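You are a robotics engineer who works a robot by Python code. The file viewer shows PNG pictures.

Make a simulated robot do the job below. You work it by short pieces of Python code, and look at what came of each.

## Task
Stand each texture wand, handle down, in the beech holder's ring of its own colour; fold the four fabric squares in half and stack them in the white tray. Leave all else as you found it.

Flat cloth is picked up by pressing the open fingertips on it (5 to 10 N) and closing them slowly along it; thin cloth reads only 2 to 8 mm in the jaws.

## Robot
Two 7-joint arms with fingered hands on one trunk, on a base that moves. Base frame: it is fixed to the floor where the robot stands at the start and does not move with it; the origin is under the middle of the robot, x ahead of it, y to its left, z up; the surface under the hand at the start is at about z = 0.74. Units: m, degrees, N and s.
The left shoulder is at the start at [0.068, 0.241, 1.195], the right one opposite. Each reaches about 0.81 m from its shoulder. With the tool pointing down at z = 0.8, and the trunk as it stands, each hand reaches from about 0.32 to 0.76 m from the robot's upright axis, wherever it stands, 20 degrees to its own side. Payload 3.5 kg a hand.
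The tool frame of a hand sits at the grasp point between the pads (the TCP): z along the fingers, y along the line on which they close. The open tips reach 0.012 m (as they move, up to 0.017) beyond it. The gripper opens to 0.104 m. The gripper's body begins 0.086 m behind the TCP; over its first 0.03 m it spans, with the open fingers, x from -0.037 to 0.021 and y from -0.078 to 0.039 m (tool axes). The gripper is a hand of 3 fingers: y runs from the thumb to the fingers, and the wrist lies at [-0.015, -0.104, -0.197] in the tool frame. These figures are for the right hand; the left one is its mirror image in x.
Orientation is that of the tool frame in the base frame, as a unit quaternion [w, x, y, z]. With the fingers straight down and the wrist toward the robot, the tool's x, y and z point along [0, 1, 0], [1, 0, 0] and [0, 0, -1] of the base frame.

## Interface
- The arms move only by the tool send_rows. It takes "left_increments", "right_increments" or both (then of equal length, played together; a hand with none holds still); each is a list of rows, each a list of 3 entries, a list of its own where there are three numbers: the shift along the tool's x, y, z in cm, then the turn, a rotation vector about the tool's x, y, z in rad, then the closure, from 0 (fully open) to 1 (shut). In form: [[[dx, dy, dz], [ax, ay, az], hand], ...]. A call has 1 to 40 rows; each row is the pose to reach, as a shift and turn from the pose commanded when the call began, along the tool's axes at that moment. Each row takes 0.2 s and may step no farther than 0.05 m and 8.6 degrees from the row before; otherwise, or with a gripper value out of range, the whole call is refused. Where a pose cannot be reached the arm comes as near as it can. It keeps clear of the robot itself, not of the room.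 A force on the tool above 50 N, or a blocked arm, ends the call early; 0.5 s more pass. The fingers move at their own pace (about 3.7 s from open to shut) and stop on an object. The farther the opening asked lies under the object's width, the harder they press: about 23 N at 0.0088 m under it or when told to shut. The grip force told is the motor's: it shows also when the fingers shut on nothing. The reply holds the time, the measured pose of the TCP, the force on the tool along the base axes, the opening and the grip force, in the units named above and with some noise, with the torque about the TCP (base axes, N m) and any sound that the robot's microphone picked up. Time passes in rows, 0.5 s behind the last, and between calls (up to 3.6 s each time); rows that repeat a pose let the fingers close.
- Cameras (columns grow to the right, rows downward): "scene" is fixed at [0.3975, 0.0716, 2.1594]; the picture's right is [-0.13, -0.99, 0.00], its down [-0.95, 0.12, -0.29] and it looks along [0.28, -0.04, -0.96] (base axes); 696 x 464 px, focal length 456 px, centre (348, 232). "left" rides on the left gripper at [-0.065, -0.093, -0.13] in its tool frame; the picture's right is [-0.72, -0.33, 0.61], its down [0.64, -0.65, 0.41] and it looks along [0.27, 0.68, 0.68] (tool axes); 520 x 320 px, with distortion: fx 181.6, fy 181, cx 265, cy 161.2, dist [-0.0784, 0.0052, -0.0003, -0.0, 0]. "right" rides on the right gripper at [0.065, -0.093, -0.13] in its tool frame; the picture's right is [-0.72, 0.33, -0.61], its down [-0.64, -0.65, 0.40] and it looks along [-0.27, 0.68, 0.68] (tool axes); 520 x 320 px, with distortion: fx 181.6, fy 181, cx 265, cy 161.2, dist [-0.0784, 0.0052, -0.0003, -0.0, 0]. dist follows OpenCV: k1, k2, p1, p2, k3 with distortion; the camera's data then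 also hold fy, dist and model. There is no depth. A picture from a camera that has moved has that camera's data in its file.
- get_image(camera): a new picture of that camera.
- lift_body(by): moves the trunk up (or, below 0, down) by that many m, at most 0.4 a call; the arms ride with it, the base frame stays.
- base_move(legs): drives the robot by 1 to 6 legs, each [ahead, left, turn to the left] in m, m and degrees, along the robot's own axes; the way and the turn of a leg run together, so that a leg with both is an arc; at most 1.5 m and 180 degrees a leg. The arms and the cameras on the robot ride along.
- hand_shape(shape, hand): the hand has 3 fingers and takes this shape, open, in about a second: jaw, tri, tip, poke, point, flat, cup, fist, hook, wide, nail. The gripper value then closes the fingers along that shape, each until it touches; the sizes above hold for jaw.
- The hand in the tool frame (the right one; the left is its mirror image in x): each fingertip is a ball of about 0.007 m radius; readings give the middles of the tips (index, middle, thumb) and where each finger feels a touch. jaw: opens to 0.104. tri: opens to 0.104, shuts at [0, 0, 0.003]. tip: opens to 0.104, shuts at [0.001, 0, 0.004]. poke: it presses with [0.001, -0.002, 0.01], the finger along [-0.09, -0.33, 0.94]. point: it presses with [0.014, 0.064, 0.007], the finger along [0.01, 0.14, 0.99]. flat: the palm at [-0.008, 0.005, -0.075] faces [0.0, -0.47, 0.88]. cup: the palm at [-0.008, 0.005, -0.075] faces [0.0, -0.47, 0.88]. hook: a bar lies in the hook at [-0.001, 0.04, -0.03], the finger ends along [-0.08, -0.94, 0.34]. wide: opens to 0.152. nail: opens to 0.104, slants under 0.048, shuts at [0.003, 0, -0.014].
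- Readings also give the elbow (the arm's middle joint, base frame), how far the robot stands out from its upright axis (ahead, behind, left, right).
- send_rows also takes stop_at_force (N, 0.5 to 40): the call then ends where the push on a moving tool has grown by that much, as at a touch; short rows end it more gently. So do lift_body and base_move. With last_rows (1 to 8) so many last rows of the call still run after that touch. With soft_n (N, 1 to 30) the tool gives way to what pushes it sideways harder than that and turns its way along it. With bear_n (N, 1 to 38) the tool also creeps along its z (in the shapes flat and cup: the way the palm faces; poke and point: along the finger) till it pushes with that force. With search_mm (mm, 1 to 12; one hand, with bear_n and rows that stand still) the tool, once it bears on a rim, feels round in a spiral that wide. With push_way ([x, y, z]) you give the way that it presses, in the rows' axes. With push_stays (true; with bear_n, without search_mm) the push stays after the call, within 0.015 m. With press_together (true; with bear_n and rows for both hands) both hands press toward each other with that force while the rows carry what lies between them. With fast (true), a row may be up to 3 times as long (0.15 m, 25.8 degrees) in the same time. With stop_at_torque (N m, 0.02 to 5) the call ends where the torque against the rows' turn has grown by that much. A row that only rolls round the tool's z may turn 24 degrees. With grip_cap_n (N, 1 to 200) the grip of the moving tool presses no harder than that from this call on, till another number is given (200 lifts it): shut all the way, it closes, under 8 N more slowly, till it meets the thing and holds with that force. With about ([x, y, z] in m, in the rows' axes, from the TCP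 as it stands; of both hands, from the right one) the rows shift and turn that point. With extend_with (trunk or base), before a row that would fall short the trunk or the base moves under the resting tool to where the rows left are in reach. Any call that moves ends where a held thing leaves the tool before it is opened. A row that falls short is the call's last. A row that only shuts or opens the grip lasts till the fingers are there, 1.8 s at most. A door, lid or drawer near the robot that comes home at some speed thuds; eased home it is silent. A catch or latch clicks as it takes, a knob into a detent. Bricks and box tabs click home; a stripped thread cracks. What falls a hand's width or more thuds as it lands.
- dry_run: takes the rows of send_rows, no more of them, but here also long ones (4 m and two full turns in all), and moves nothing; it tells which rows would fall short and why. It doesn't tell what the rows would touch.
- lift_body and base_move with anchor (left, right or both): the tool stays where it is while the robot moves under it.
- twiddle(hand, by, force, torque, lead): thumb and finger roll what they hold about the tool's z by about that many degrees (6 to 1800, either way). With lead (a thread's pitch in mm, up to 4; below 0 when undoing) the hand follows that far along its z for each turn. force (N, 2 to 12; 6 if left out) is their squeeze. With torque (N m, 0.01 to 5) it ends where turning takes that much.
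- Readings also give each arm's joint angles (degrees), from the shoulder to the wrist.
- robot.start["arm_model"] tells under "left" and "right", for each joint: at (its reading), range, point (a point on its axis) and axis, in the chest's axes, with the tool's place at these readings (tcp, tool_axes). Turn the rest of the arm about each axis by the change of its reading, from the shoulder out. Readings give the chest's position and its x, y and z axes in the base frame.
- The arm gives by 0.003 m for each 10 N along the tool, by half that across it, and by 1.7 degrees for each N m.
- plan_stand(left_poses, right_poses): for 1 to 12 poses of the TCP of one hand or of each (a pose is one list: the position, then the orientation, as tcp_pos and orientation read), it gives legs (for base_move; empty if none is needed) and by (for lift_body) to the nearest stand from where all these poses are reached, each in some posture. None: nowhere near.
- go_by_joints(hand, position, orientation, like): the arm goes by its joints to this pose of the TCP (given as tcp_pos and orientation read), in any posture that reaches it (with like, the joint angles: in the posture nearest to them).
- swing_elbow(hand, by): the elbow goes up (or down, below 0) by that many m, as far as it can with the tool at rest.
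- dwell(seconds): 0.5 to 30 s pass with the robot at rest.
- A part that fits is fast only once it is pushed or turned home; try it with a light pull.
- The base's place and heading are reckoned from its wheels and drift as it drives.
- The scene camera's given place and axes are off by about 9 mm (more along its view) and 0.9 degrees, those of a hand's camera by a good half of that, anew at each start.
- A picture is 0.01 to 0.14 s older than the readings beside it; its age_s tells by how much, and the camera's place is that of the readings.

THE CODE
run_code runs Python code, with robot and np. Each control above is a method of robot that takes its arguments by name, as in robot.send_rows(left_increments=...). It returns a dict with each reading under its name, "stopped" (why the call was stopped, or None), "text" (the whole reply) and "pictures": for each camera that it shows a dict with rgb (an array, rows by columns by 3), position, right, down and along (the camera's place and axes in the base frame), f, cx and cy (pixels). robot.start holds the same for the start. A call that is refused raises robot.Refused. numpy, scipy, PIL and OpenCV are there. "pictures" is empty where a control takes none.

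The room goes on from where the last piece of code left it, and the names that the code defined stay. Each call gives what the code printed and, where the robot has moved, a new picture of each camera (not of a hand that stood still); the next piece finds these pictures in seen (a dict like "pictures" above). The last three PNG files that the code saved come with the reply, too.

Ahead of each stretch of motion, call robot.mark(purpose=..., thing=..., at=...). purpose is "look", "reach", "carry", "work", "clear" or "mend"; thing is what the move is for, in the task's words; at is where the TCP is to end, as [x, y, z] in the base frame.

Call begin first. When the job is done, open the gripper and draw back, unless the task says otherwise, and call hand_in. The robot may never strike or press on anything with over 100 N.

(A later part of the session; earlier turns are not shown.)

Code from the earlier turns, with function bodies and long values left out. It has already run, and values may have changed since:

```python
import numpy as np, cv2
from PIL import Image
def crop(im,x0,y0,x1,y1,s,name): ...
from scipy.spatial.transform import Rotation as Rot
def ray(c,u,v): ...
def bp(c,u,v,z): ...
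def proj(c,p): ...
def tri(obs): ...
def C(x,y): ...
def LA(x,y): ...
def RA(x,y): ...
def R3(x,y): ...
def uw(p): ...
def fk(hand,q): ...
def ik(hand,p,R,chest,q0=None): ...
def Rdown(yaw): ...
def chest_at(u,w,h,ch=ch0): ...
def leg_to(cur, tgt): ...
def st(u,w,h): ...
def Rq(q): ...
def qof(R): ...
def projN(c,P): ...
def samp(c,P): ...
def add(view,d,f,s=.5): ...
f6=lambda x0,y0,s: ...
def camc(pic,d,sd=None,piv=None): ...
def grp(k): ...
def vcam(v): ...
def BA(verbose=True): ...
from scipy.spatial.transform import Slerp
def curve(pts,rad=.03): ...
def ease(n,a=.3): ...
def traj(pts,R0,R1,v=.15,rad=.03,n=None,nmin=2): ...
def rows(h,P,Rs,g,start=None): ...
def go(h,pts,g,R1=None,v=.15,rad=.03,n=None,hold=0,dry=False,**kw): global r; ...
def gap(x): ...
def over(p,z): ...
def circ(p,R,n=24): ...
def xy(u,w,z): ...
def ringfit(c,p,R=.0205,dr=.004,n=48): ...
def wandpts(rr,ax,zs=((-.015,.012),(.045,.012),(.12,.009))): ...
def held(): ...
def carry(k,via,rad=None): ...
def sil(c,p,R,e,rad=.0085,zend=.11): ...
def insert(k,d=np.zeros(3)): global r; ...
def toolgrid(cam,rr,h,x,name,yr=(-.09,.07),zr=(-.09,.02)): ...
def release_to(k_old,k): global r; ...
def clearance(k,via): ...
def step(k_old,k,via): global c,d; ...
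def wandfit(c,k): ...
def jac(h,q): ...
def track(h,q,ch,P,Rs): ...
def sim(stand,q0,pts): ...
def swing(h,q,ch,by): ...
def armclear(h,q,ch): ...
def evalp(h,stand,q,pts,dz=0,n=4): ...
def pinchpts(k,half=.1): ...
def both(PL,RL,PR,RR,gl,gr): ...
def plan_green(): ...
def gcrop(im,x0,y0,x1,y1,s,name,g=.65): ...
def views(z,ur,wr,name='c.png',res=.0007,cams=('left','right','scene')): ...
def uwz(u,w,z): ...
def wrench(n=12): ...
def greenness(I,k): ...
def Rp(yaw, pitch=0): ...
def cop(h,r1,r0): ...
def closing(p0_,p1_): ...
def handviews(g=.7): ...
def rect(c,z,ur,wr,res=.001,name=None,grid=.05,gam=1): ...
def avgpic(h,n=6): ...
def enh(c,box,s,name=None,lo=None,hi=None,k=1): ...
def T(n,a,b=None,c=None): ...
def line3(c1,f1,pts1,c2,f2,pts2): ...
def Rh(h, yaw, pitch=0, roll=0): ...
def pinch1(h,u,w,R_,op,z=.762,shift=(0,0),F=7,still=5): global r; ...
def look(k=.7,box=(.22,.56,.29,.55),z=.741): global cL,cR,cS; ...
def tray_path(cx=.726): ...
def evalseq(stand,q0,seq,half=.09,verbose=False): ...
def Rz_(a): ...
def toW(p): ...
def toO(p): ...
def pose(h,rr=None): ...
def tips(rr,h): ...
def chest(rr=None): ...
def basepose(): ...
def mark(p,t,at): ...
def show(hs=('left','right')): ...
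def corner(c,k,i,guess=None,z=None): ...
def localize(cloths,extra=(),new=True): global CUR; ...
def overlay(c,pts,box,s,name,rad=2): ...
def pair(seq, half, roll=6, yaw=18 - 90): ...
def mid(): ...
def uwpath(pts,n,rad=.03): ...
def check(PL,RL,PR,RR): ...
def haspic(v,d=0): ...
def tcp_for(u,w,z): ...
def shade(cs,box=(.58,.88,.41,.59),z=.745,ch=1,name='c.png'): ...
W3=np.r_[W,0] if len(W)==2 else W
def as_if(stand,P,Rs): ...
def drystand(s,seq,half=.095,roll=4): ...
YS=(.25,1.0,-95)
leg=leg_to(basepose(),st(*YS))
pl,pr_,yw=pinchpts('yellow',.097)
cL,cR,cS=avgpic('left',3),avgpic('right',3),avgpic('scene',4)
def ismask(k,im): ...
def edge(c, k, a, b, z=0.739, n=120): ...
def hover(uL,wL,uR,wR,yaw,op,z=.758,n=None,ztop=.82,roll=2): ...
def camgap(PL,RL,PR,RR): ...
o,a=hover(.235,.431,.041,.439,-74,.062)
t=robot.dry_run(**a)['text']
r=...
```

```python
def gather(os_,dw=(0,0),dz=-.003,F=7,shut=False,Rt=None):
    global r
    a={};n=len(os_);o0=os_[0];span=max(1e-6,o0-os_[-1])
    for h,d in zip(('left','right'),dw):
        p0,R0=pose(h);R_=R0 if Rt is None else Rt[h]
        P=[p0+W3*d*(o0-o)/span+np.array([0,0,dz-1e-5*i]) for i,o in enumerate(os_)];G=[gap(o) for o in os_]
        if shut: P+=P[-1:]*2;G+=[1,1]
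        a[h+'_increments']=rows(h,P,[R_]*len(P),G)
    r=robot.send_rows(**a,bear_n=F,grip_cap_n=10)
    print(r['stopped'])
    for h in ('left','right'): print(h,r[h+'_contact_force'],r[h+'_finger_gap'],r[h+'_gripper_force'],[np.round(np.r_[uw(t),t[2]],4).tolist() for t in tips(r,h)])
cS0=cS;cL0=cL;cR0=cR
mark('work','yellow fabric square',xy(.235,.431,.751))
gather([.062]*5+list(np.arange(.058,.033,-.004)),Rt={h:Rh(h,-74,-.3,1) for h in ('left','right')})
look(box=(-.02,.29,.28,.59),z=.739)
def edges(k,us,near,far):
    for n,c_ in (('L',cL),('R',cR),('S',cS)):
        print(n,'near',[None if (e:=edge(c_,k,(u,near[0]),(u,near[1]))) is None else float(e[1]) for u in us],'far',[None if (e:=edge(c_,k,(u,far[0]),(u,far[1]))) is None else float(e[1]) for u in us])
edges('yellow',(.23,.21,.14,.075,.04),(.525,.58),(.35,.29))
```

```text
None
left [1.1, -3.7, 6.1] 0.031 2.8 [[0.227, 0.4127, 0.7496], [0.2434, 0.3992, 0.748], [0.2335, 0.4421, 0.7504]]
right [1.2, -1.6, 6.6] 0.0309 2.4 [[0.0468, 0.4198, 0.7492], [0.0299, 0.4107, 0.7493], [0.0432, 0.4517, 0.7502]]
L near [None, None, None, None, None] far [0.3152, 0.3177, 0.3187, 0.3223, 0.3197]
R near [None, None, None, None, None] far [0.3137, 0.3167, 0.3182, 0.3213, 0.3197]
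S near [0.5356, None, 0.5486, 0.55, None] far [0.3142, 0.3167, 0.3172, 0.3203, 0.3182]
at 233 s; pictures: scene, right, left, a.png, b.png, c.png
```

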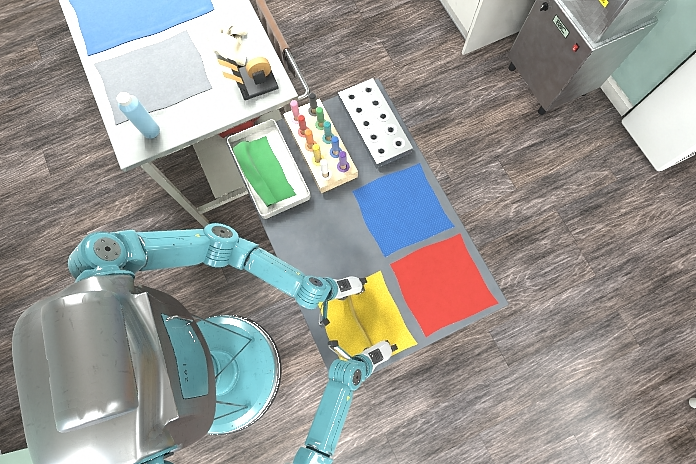

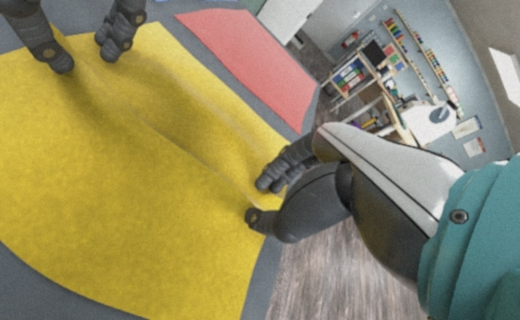

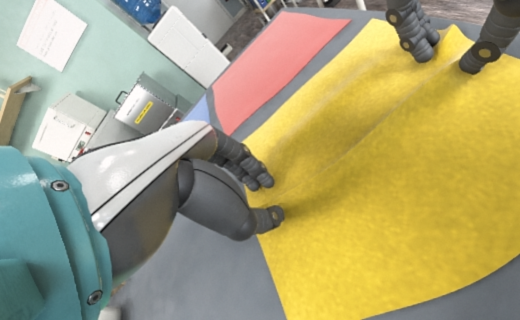

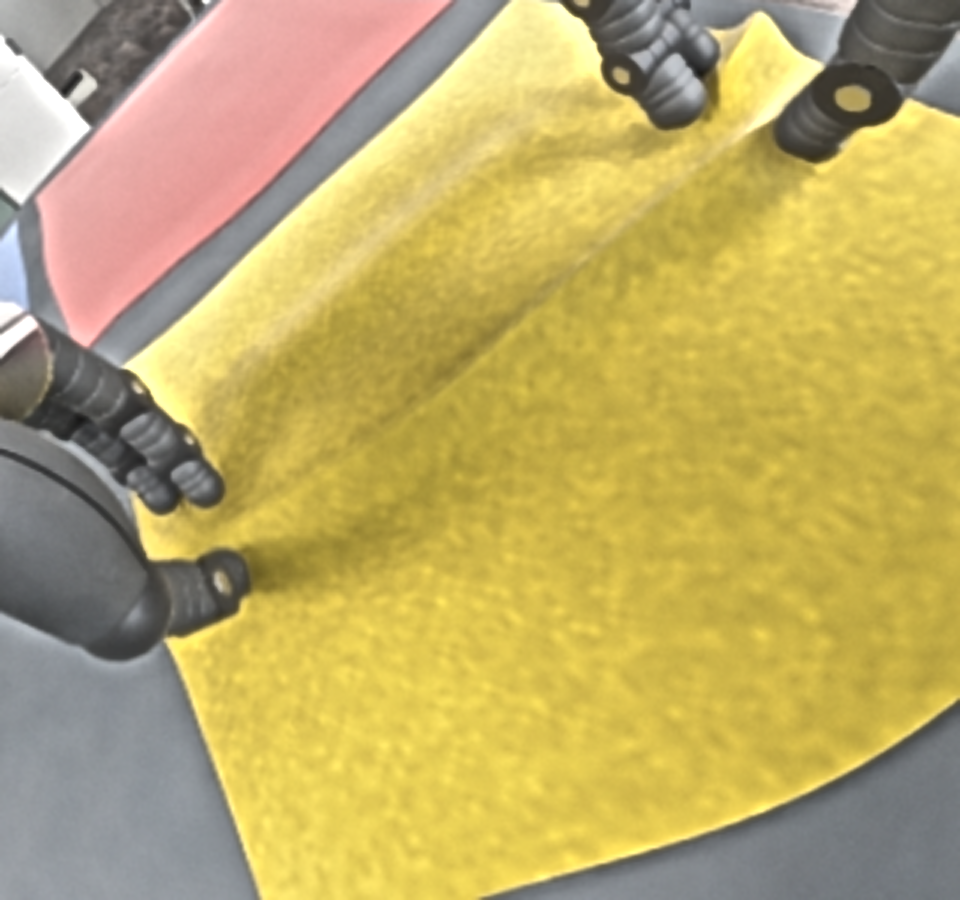

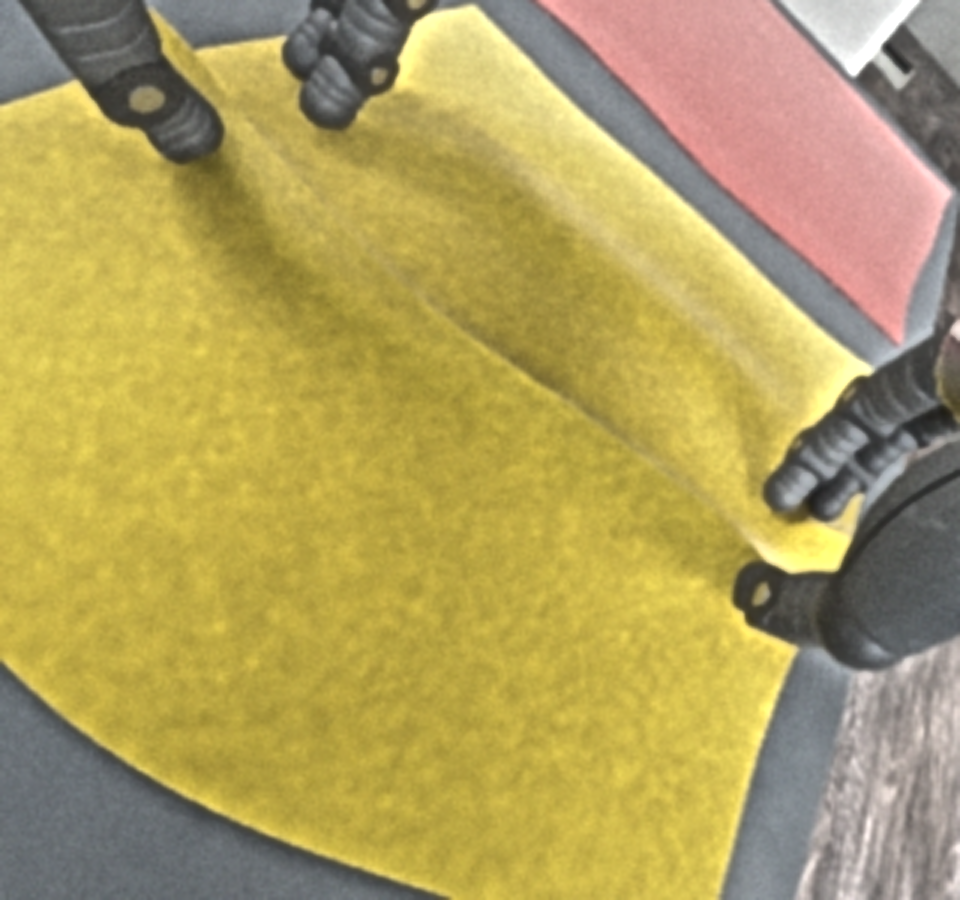

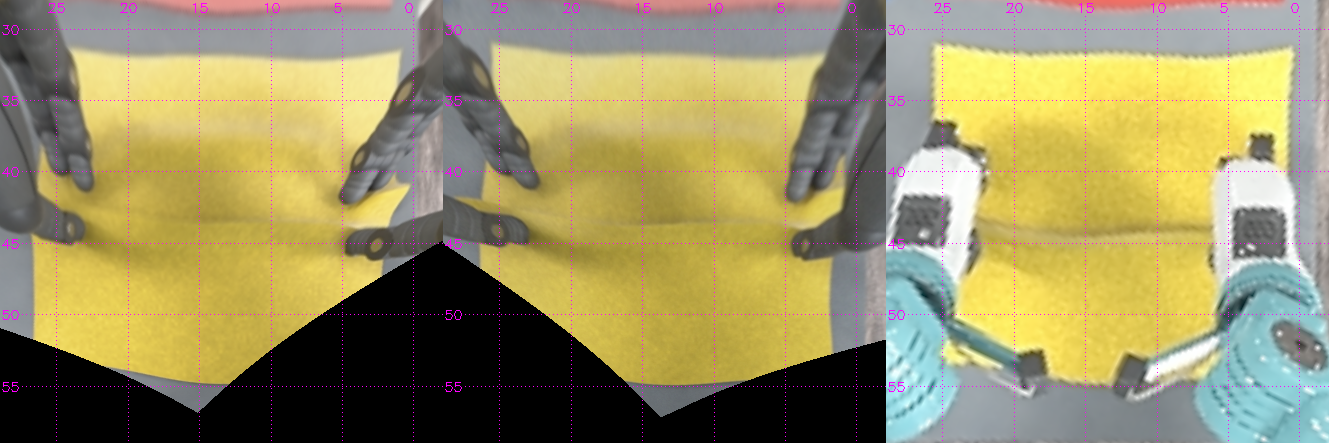

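```python
gather(list(np.arange(.030,.003,-.004)),dz=-.0015,shut=True)
look(box=(-.02,.29,.28,.59),z=.739)
edges('yellow',(.23,.21,.14,.075,.04),(.505,.58),(.36,.29))
```

```text
None
left [1.3, -5.1, 7.9] 0.0218 9.1 [[0.228, 0.4186, 0.7508], [0.2447, 0.4016, 0.7481], [0.2333, 0.4342, 0.7527]]
right [2.1, -1.3, 7.3] 0.0196 9.7 [[0.0474, 0.4274, 0.7505], [0.0291, 0.4154, 0.7487], [0.0422, 0.4439, 0.7515]]
L near [None, None, None, None, None] far [0.3171, 0.3206, 0.3241, 0.3288, 0.3288]
R near [None, None, None, None, None] far [0.3153, 0.3188, 0.3224, 0.3276, 0.3282]
S near [0.5119, 0.5201, 0.5409, 0.5176, 0.5504] far [0.3159, 0.3188, 0.3218, 0.3271, 0.3271]
at 235 s; pictures: scene, right, left, a.png, b.png, c.png
```

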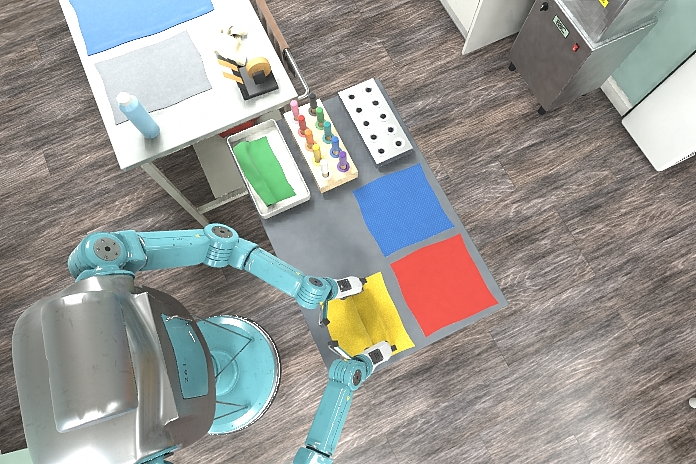

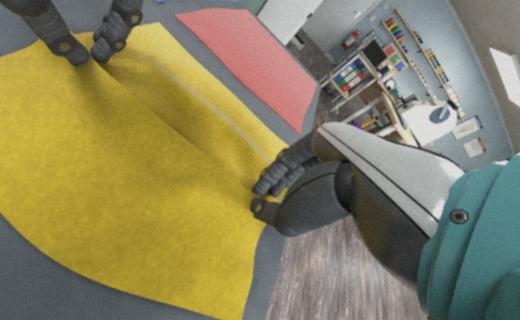

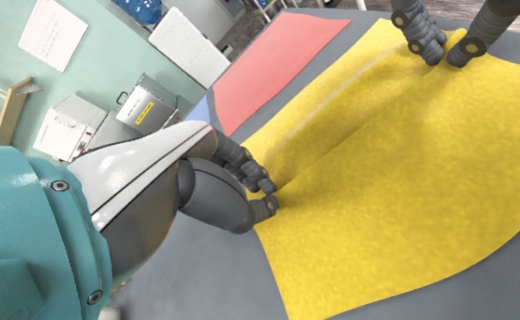

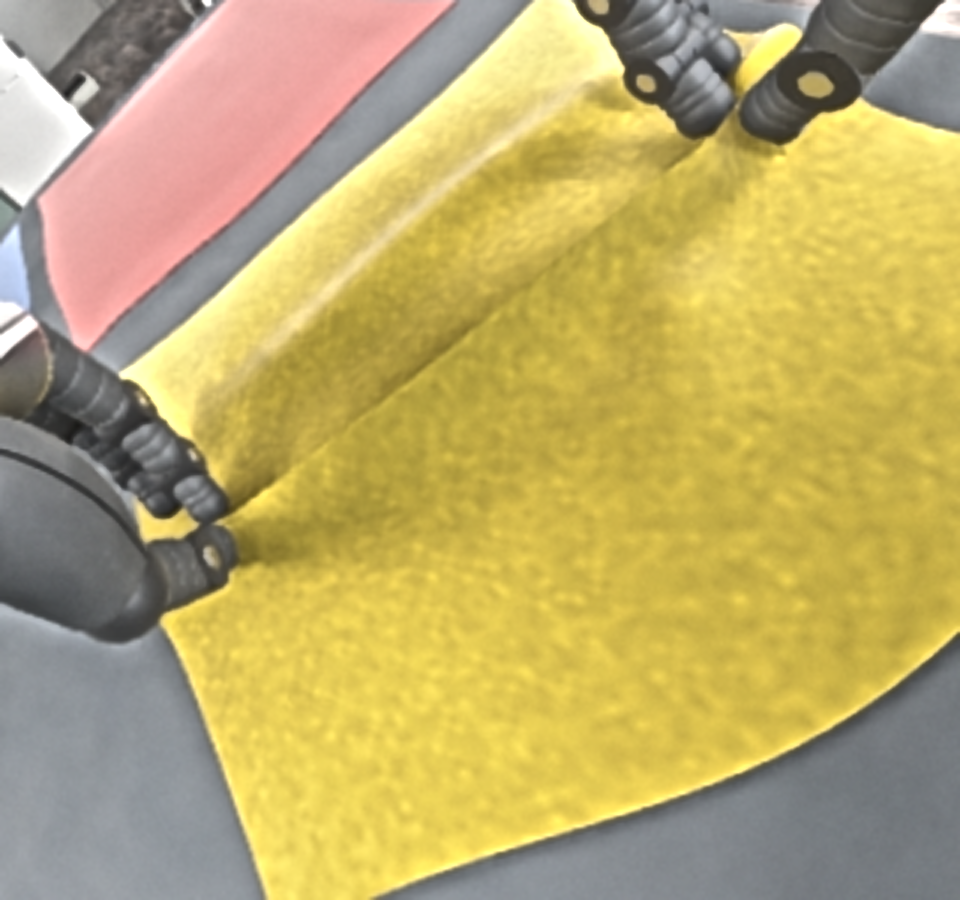

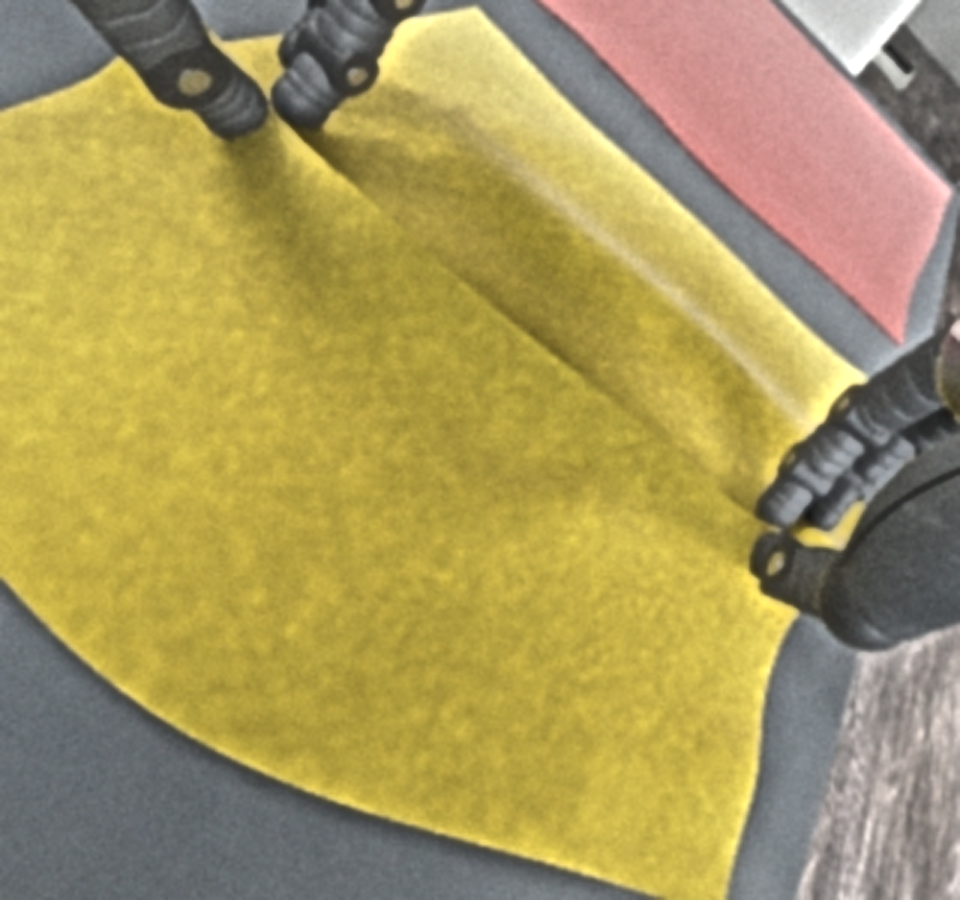

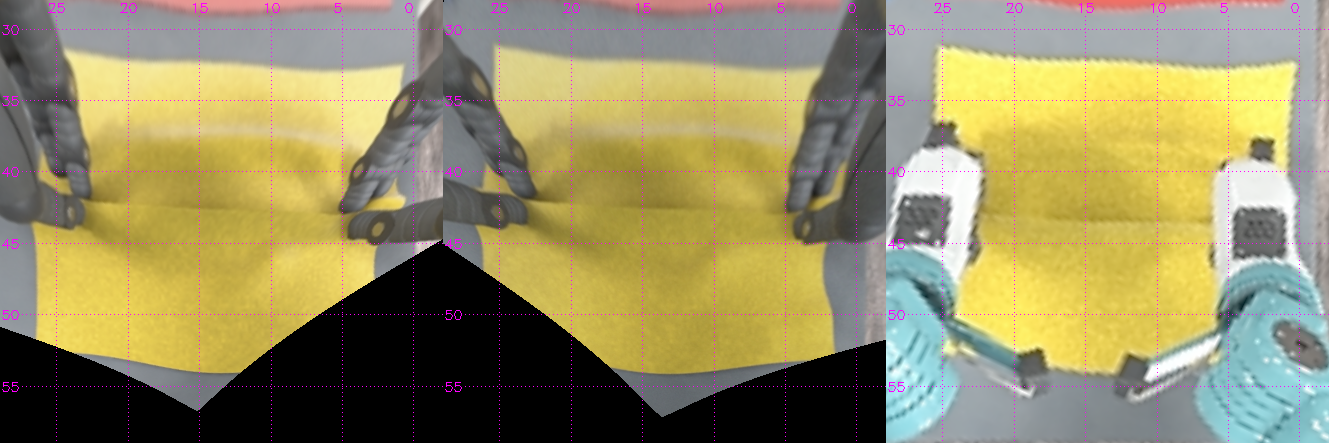

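```python
def rise(dzs,g=1.,**kw):
    global r
    a={h+'_increments':rows(h,[pose(h)[0]+[0,0,d] for d in dzs],[pose(h)[1]]*len(dzs),g) for h in ('left','right')}
    r=robot.send_rows(**a,**kw);print(r['stopped'])
    for h in ('left','right'): print(h,r[h+'_contact_force'],r[h+'_finger_gap'],r[h+'_gripper_force'],round(pose(h)[0][2],4),[np.round(np.r_[uw(t),t[2]],4).tolist() for t in tips(r,h)])
print([l for l in r['text'].split('\n') if 'touch' in l or 'feel' in l])
rise([.0003,.0006,.0009,.0012,.0015,.0018])
print([l for l in r['text'].split('\n') if 'touch' in l or 'feel' in l])
cL,cR=avgpic('left',4),avgpic('right',4)
Image.fromarray(np.vstack([np.hstack([enh(cL,(230,160,310,240),7,k=.6),enh(cR,(40,10,120,90),7,k=.6)]),np.hstack([enh(cL,(400,10,480,90),7,k=.6),enh(cR,(230,160,310,240),7,k=.6)])])).save('a.png')
```

```text
[]
None
left [0.3, -4.4, 6.3] 0.0192 10.1 0.7522 [[0.2291, 0.4194, 0.7498], [0.2452, 0.404, 0.7476], [0.2336, 0.4351, 0.7527]]
right [2.7, -2.1, 4.1] 0.0194 10.0 0.7514 [[0.0475, 0.428, 0.7504], [0.0306, 0.4175, 0.7486], [0.0423, 0.4445, 0.7515]]
[]
at 237 s; pictures: scene, a.png
```

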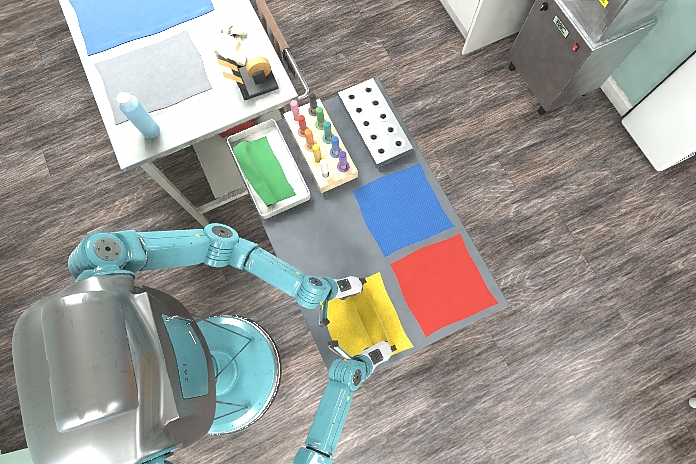

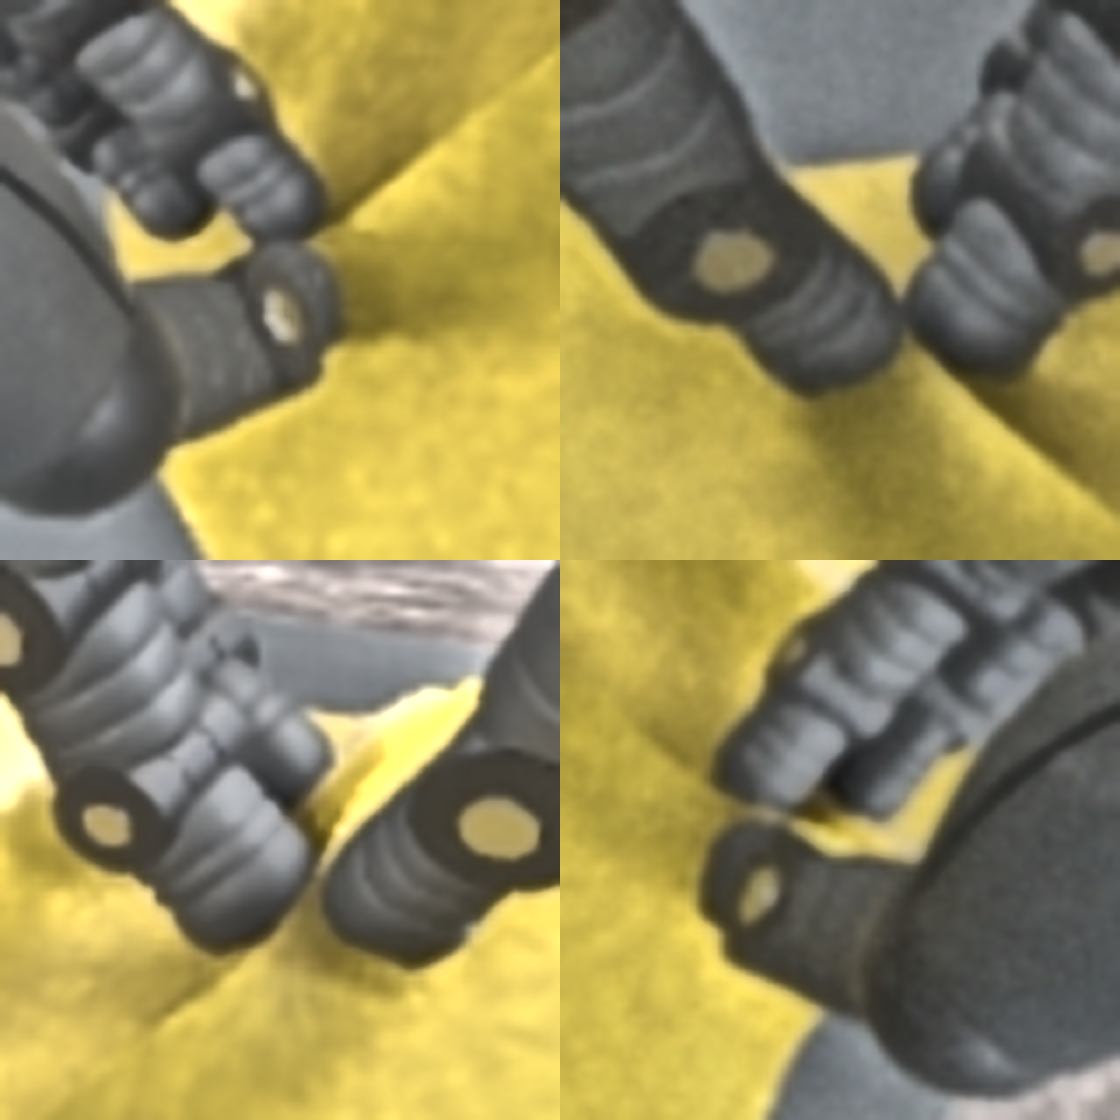

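```python
mark('carry','yellow fabric square',xy(.235,.431,.87))
rise([.001,.002,.003,.0045,.007,.01,.014,.018])
def holds():
    global cL,cR
    cL,cR=avgpic('left',4),avgpic('right',4)
    Image.fromarray(np.vstack([np.hstack([enh(cL,(230,160,310,240),7,k=.6),enh(cR,(40,10,120,90),7,k=.6)]),np.hstack([enh(cL,(400,10,480,90),7,k=.6),enh(cR,(230,160,310,240),7,k=.6)])])).save('a.png')
holds()
```

```text
None
left [0.6, -0.1, 0.3] 0.0078 9.9 0.7667 [[0.2284, 0.4225, 0.7628], [0.2447, 0.4163, 0.7634], [0.233, 0.4352, 0.7661]]
right [1.0, -0.1, -0.2] 0.0107 9.9 0.7672 [[0.0468, 0.4295, 0.7643], [0.0287, 0.4232, 0.7641], [0.0424, 0.4441, 0.767]]
at 239 s; pictures: scene, right, left, a.png
```

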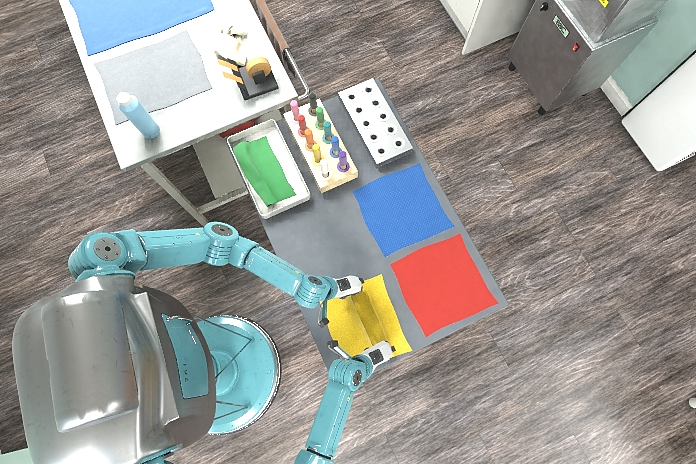

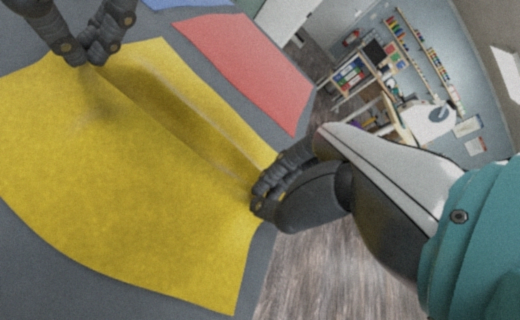

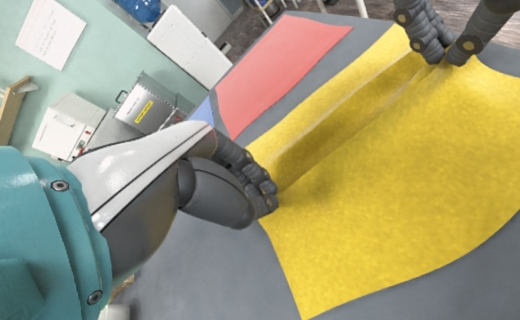

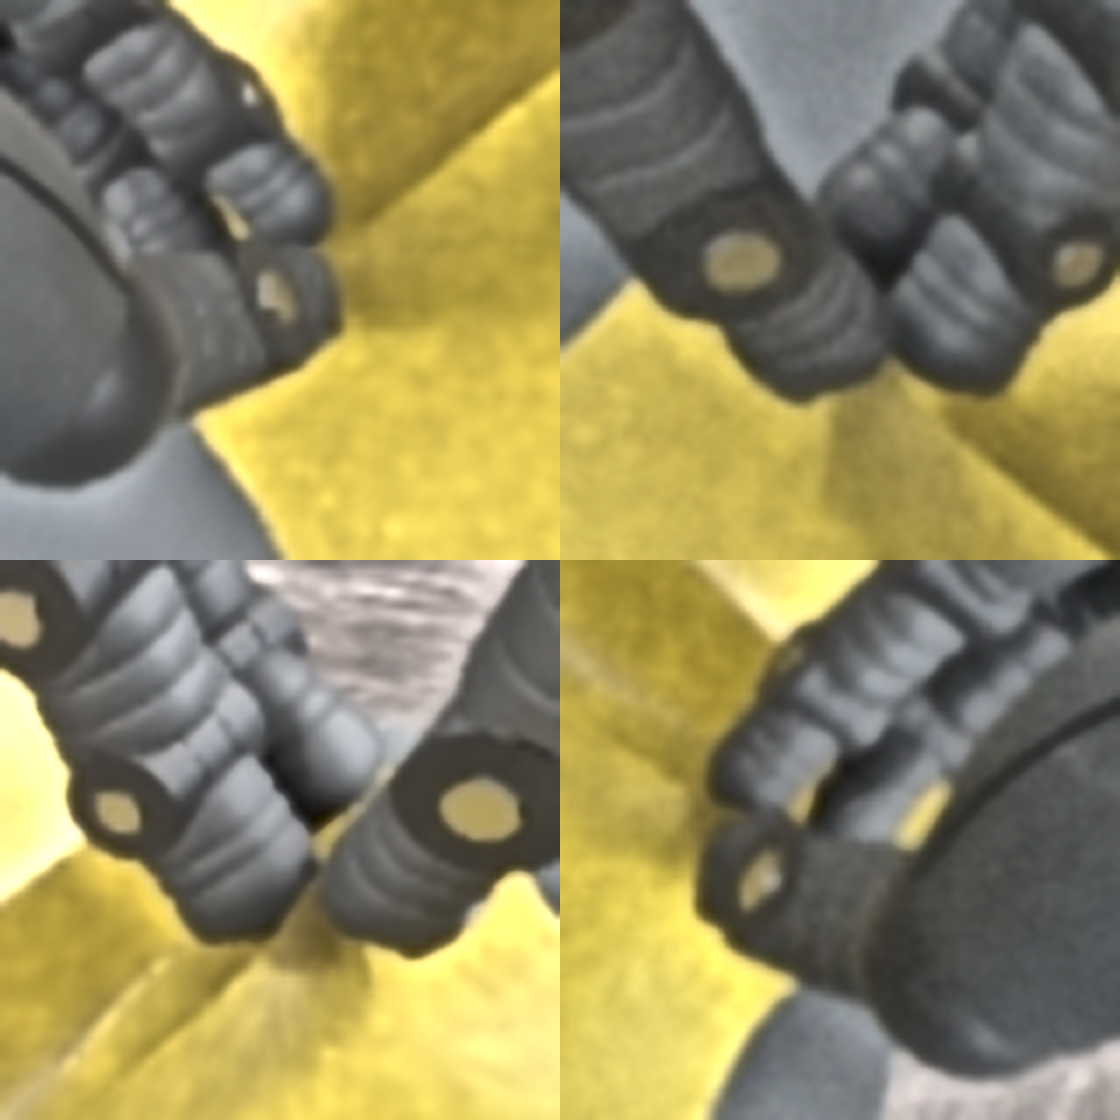

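```python
look(box=(-.02,.29,.28,.59),z=.739)
edges('yellow',(.23,.21,.14,.075,.04),(.495,.58),(.36,.29))
for h in ('left','right'): print(r[h+'_fingertips'])
print(r['text'])
```

```text
L near [None, None, None, None, None] far [0.3171, 0.3218, 0.3288, 0.3382, 0.3406]
R near [None, None, None, None, None] far [0.3159, 0.32, 0.3276, 0.3371, 0.34]
S near [0.5107, 0.5214, 0.5393, 0.5179, 0.5264] far [0.3153, 0.32, 0.3276, 0.3359, 0.3388]
[[-0.0055, 0.0089, 0.0041], [0.011, 0.0145, 0.0032], [-0.0015, -0.004, 0.0006]]
[[0.0065, 0.0091, 0.0031], [-0.0114, 0.0161, 0.0029], [0.0015, -0.0053, 0.0002]]
time_s: 239.0
left_tcp_pos: [0.6184, 0.0381, 0.7667]
left_orientation: [0.005, 0.989, 0.146, -0.008]
left_contact_force: [0.6, -0.1, 0.3]
left_moment: [0.03, 0.1, -0.08]
left_finger_gap: 0.0078
left_gripper_force: 9.9
left_shape: jaw
left_fingertips: [[-0.0055, 0.0089, 0.0041], [0.011, 0.0145, 0.0032], [-0.0015, -0.004, 0.0006]]
left_joint angles: [49.6, 8.0, -59.8, 73.6, 7.6, -70.3, 60.5]
left_elbow: [0.764, 0.375, 0.978]
right_tcp_pos: [0.4326, -0.0171, 0.7672]
right_orientation: [0.001, 0.99, 0.144, 0.011]
right_contact_force: [1.0, -0.1, -0.2]
right_moment: [0.04, 0.09, -0.07]
right_finger_gap: 0.0107
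right_gripper_force: 9.9
right_shape: jaw
right_fingertips: [[0.0065, 0.0091, 0.0031], [-0.0114, 0.0161, 0.0029], [0.0015, -0.0053, 0.0002]]
right_joint angles: [59.0, 30.4, -74.5, 81.5, 27.2, -55.6, 58.7]
right_elbow: [0.1551, 0.225, 1.028]
left joints allow a turn about the tool's z of: [90.0, -60.0]
right joints allow a turn about the tool's z of: [90.0, -30.0]
trunk travel left (down, up): [-0.29, 0.464]
robot x, y, heading: [0.4459, 0.5895, -77.0]
stands out: [0.64, 0.24, 0.33, 0.44]
chest position: [0.4598, 0.542, 1.1958]
chest axes: [[0.227, -0.9644, -0.1357], [0.9734, 0.2291, 0.0], [0.0311, -0.1321, 0.9908]]
at 239 s; pictures: a.png, b.png, c.png
```

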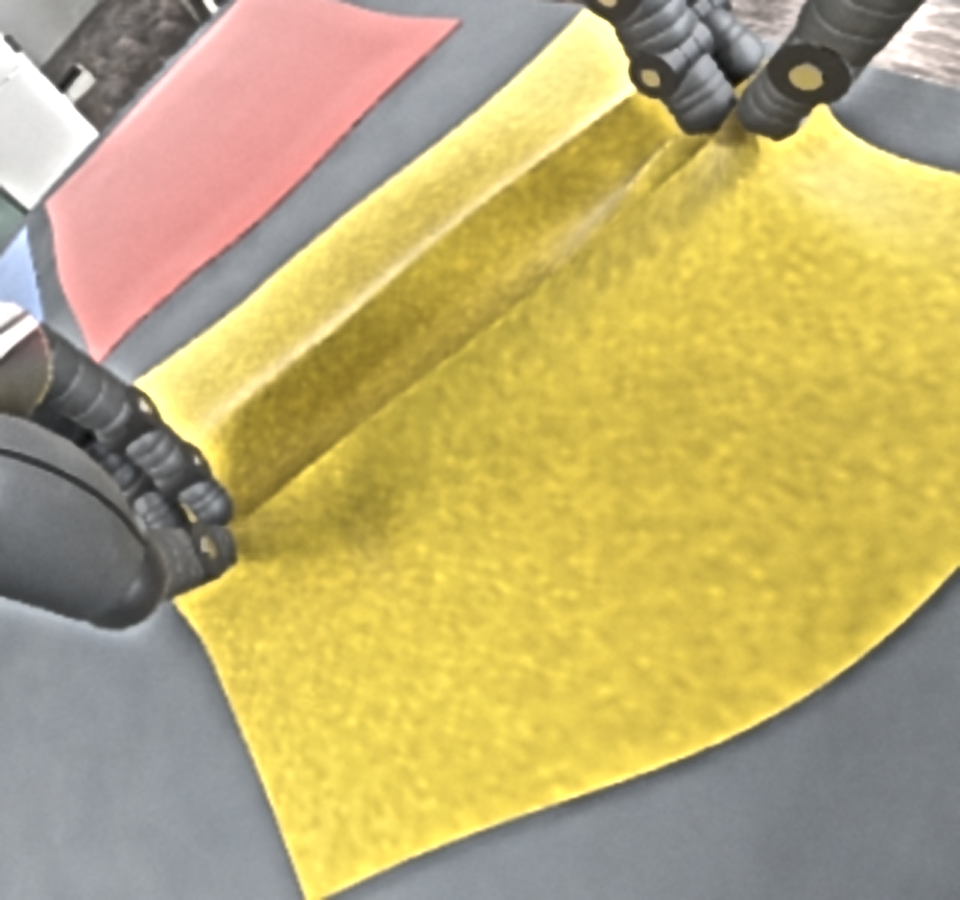

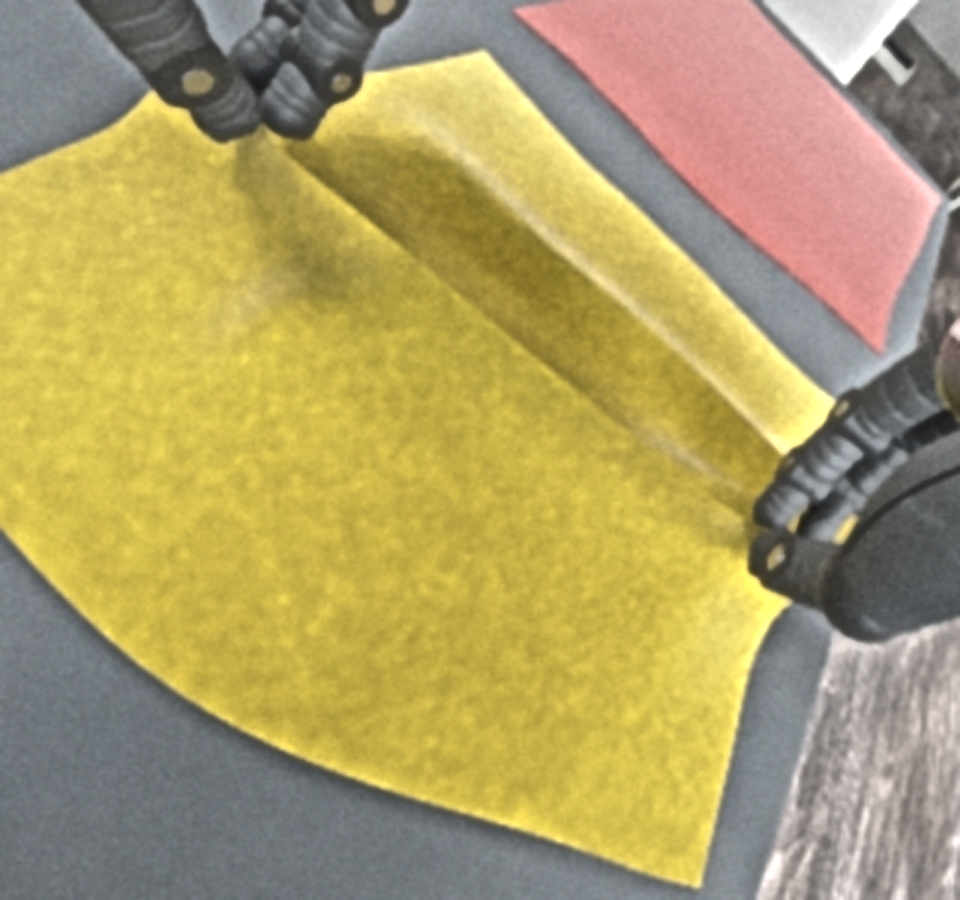

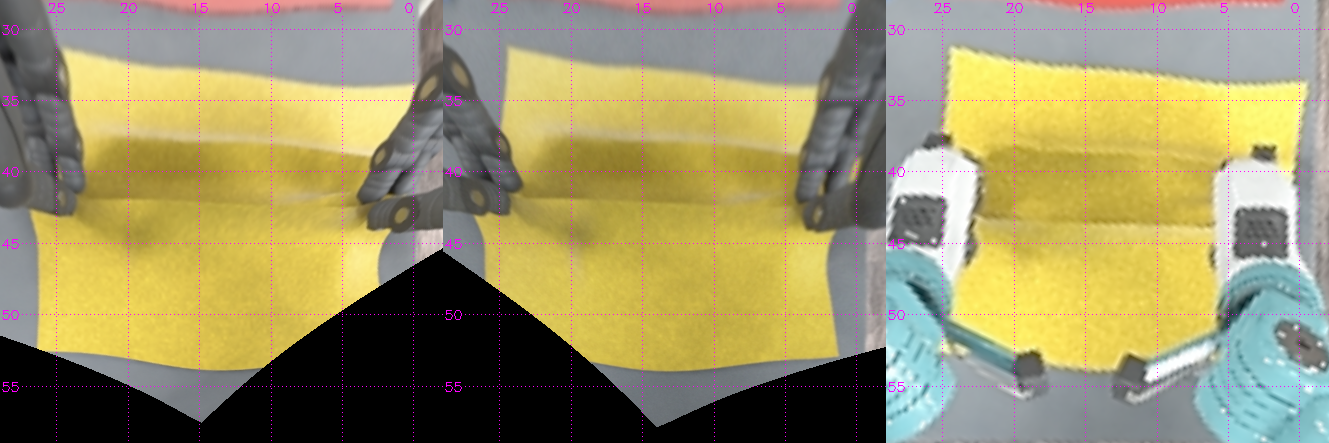

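```python
rise([.003,.007,.012,.016])
look(box=(-.02,.29,.28,.59),z=.739)
edges('yellow',(.23,.21,.14,.075,.04),(.495,.58),(.37,.29))
for h in ('left','right'): print(r[h+'_fingertips'])
```

```text
None
left [0.6, -0.1, 0.0] 0.0069 9.5 0.7823 [[0.228, 0.4218, 0.7786], [0.2457, 0.4175, 0.7792], [0.2335, 0.4352, 0.7817]]
right [1.2, 0.5, 0.0] 0.0093 10.1 0.7831 [[0.0469, 0.4301, 0.7802], [0.0294, 0.4265, 0.7802], [0.0425, 0.4457, 0.7818]]
L near [None, None, None, None, None] far [0.3169, 0.3216, 0.329, 0.3377, 0.3404]
R near [None, None, 0.5364, None, None] far [0.3155, 0.3196, 0.3276, 0.3364, 0.3397]
S near [0.5121, 0.5236, 0.5357, 0.5179, 0.5243] far [0.3155, 0.3196, 0.3276, 0.3357, 0.3391]
[[-0.0064, 0.0095, 0.0039], [0.0114, 0.0132, 0.003], [-0.0015, -0.004, 0.0006]]
[[0.0065, 0.0091, 0.0031], [-0.0109, 0.0134, 0.0027], [0.0015, -0.0063, 0.0013]]
at 240 s; pictures: scene, right, left, a.png, b.png, c.png
```

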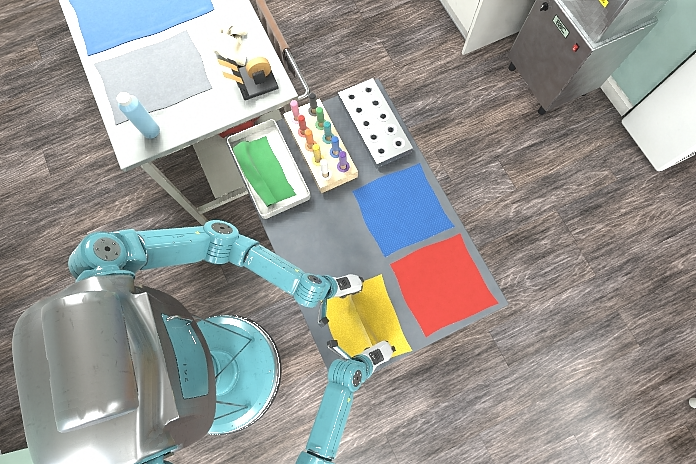

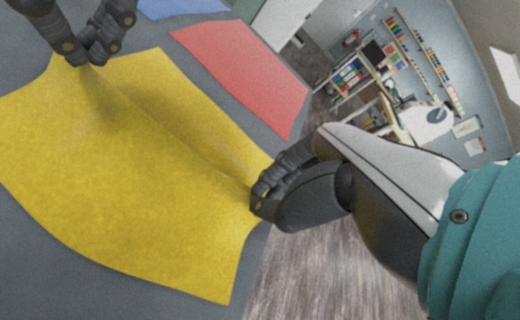

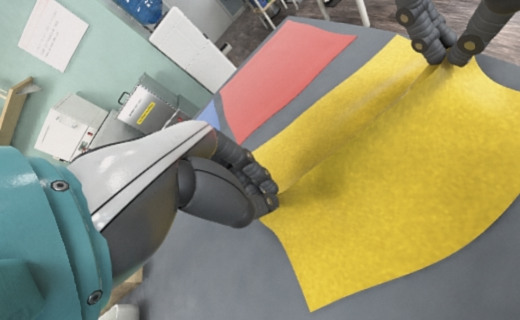

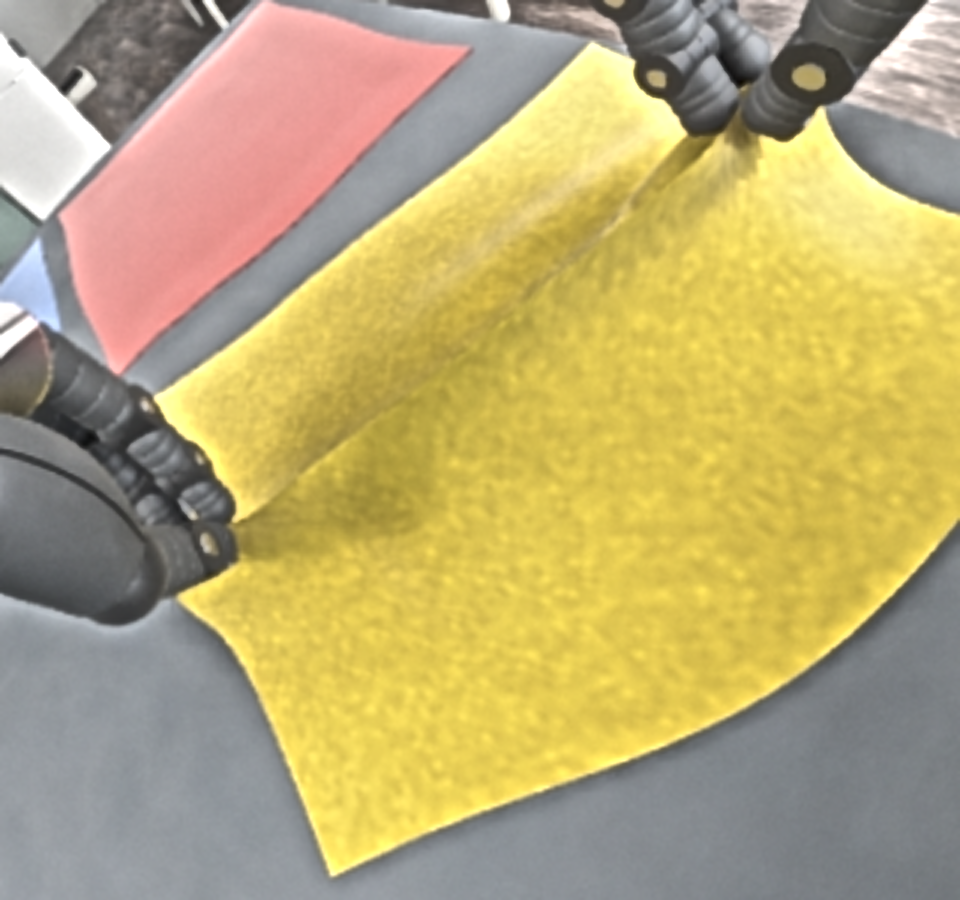

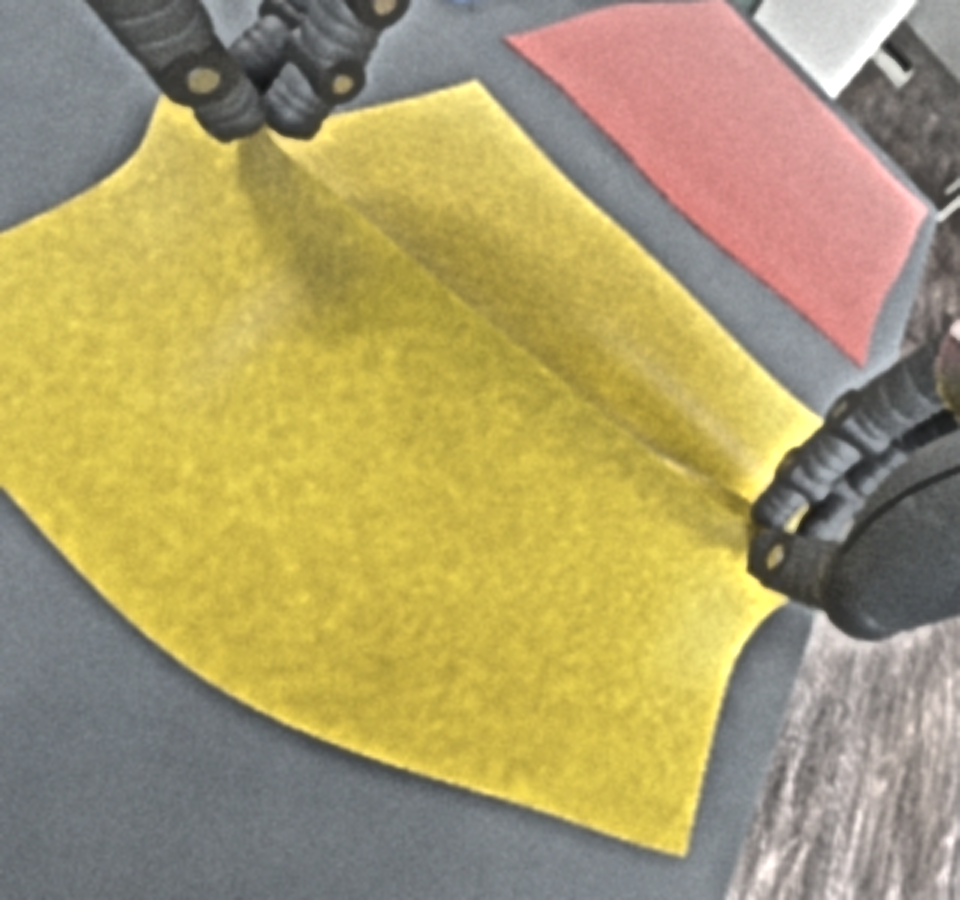

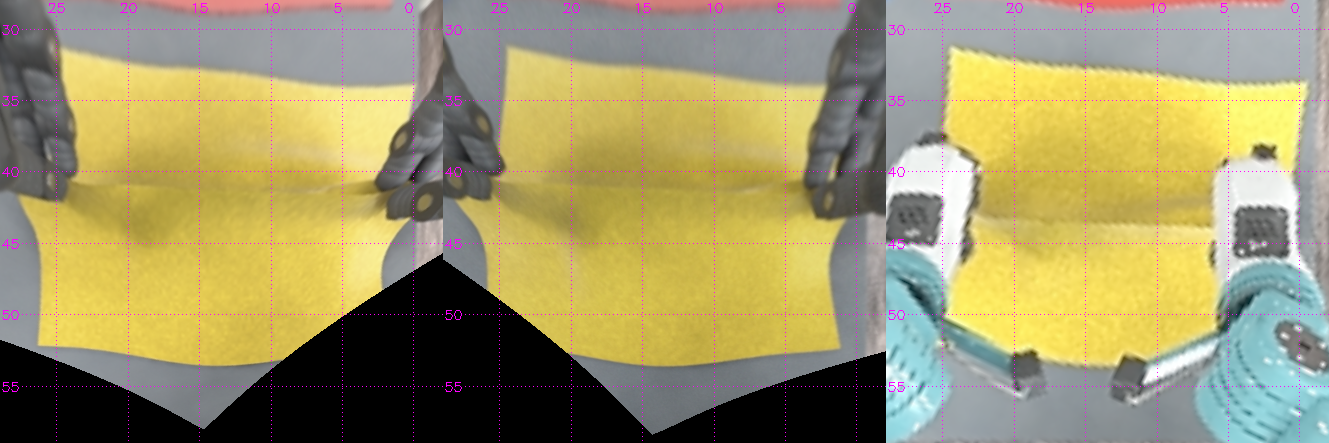

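```python
cL,cR=avgpic('left',12),avgpic('right',12)
def big(c,box,s):
    x0,y0,x1,y1=box;im=c['rgb'][y0:y1,x0:x1].astype(np.float32)
    im=cv2.resize(im,None,fx=s,fy=s,interpolation=cv2.INTER_LANCZOS4);return np.clip(255*(np.clip(im,0,255)/255)**.6,0,255).astype(np.uint8)
Image.fromarray(np.vstack([np.hstack([big(cL,(240,175,295,230),11),big(cR,(55,30,110,85),11)]),np.hstack([big(cL,(420,30,475,85),11),big(cR,(230,175,285,230),11)])])).save('a.png')
print(T('crest',(400,405),(440,280)) if False else '')
```

```text
at 240 s; pictures: a.png
```

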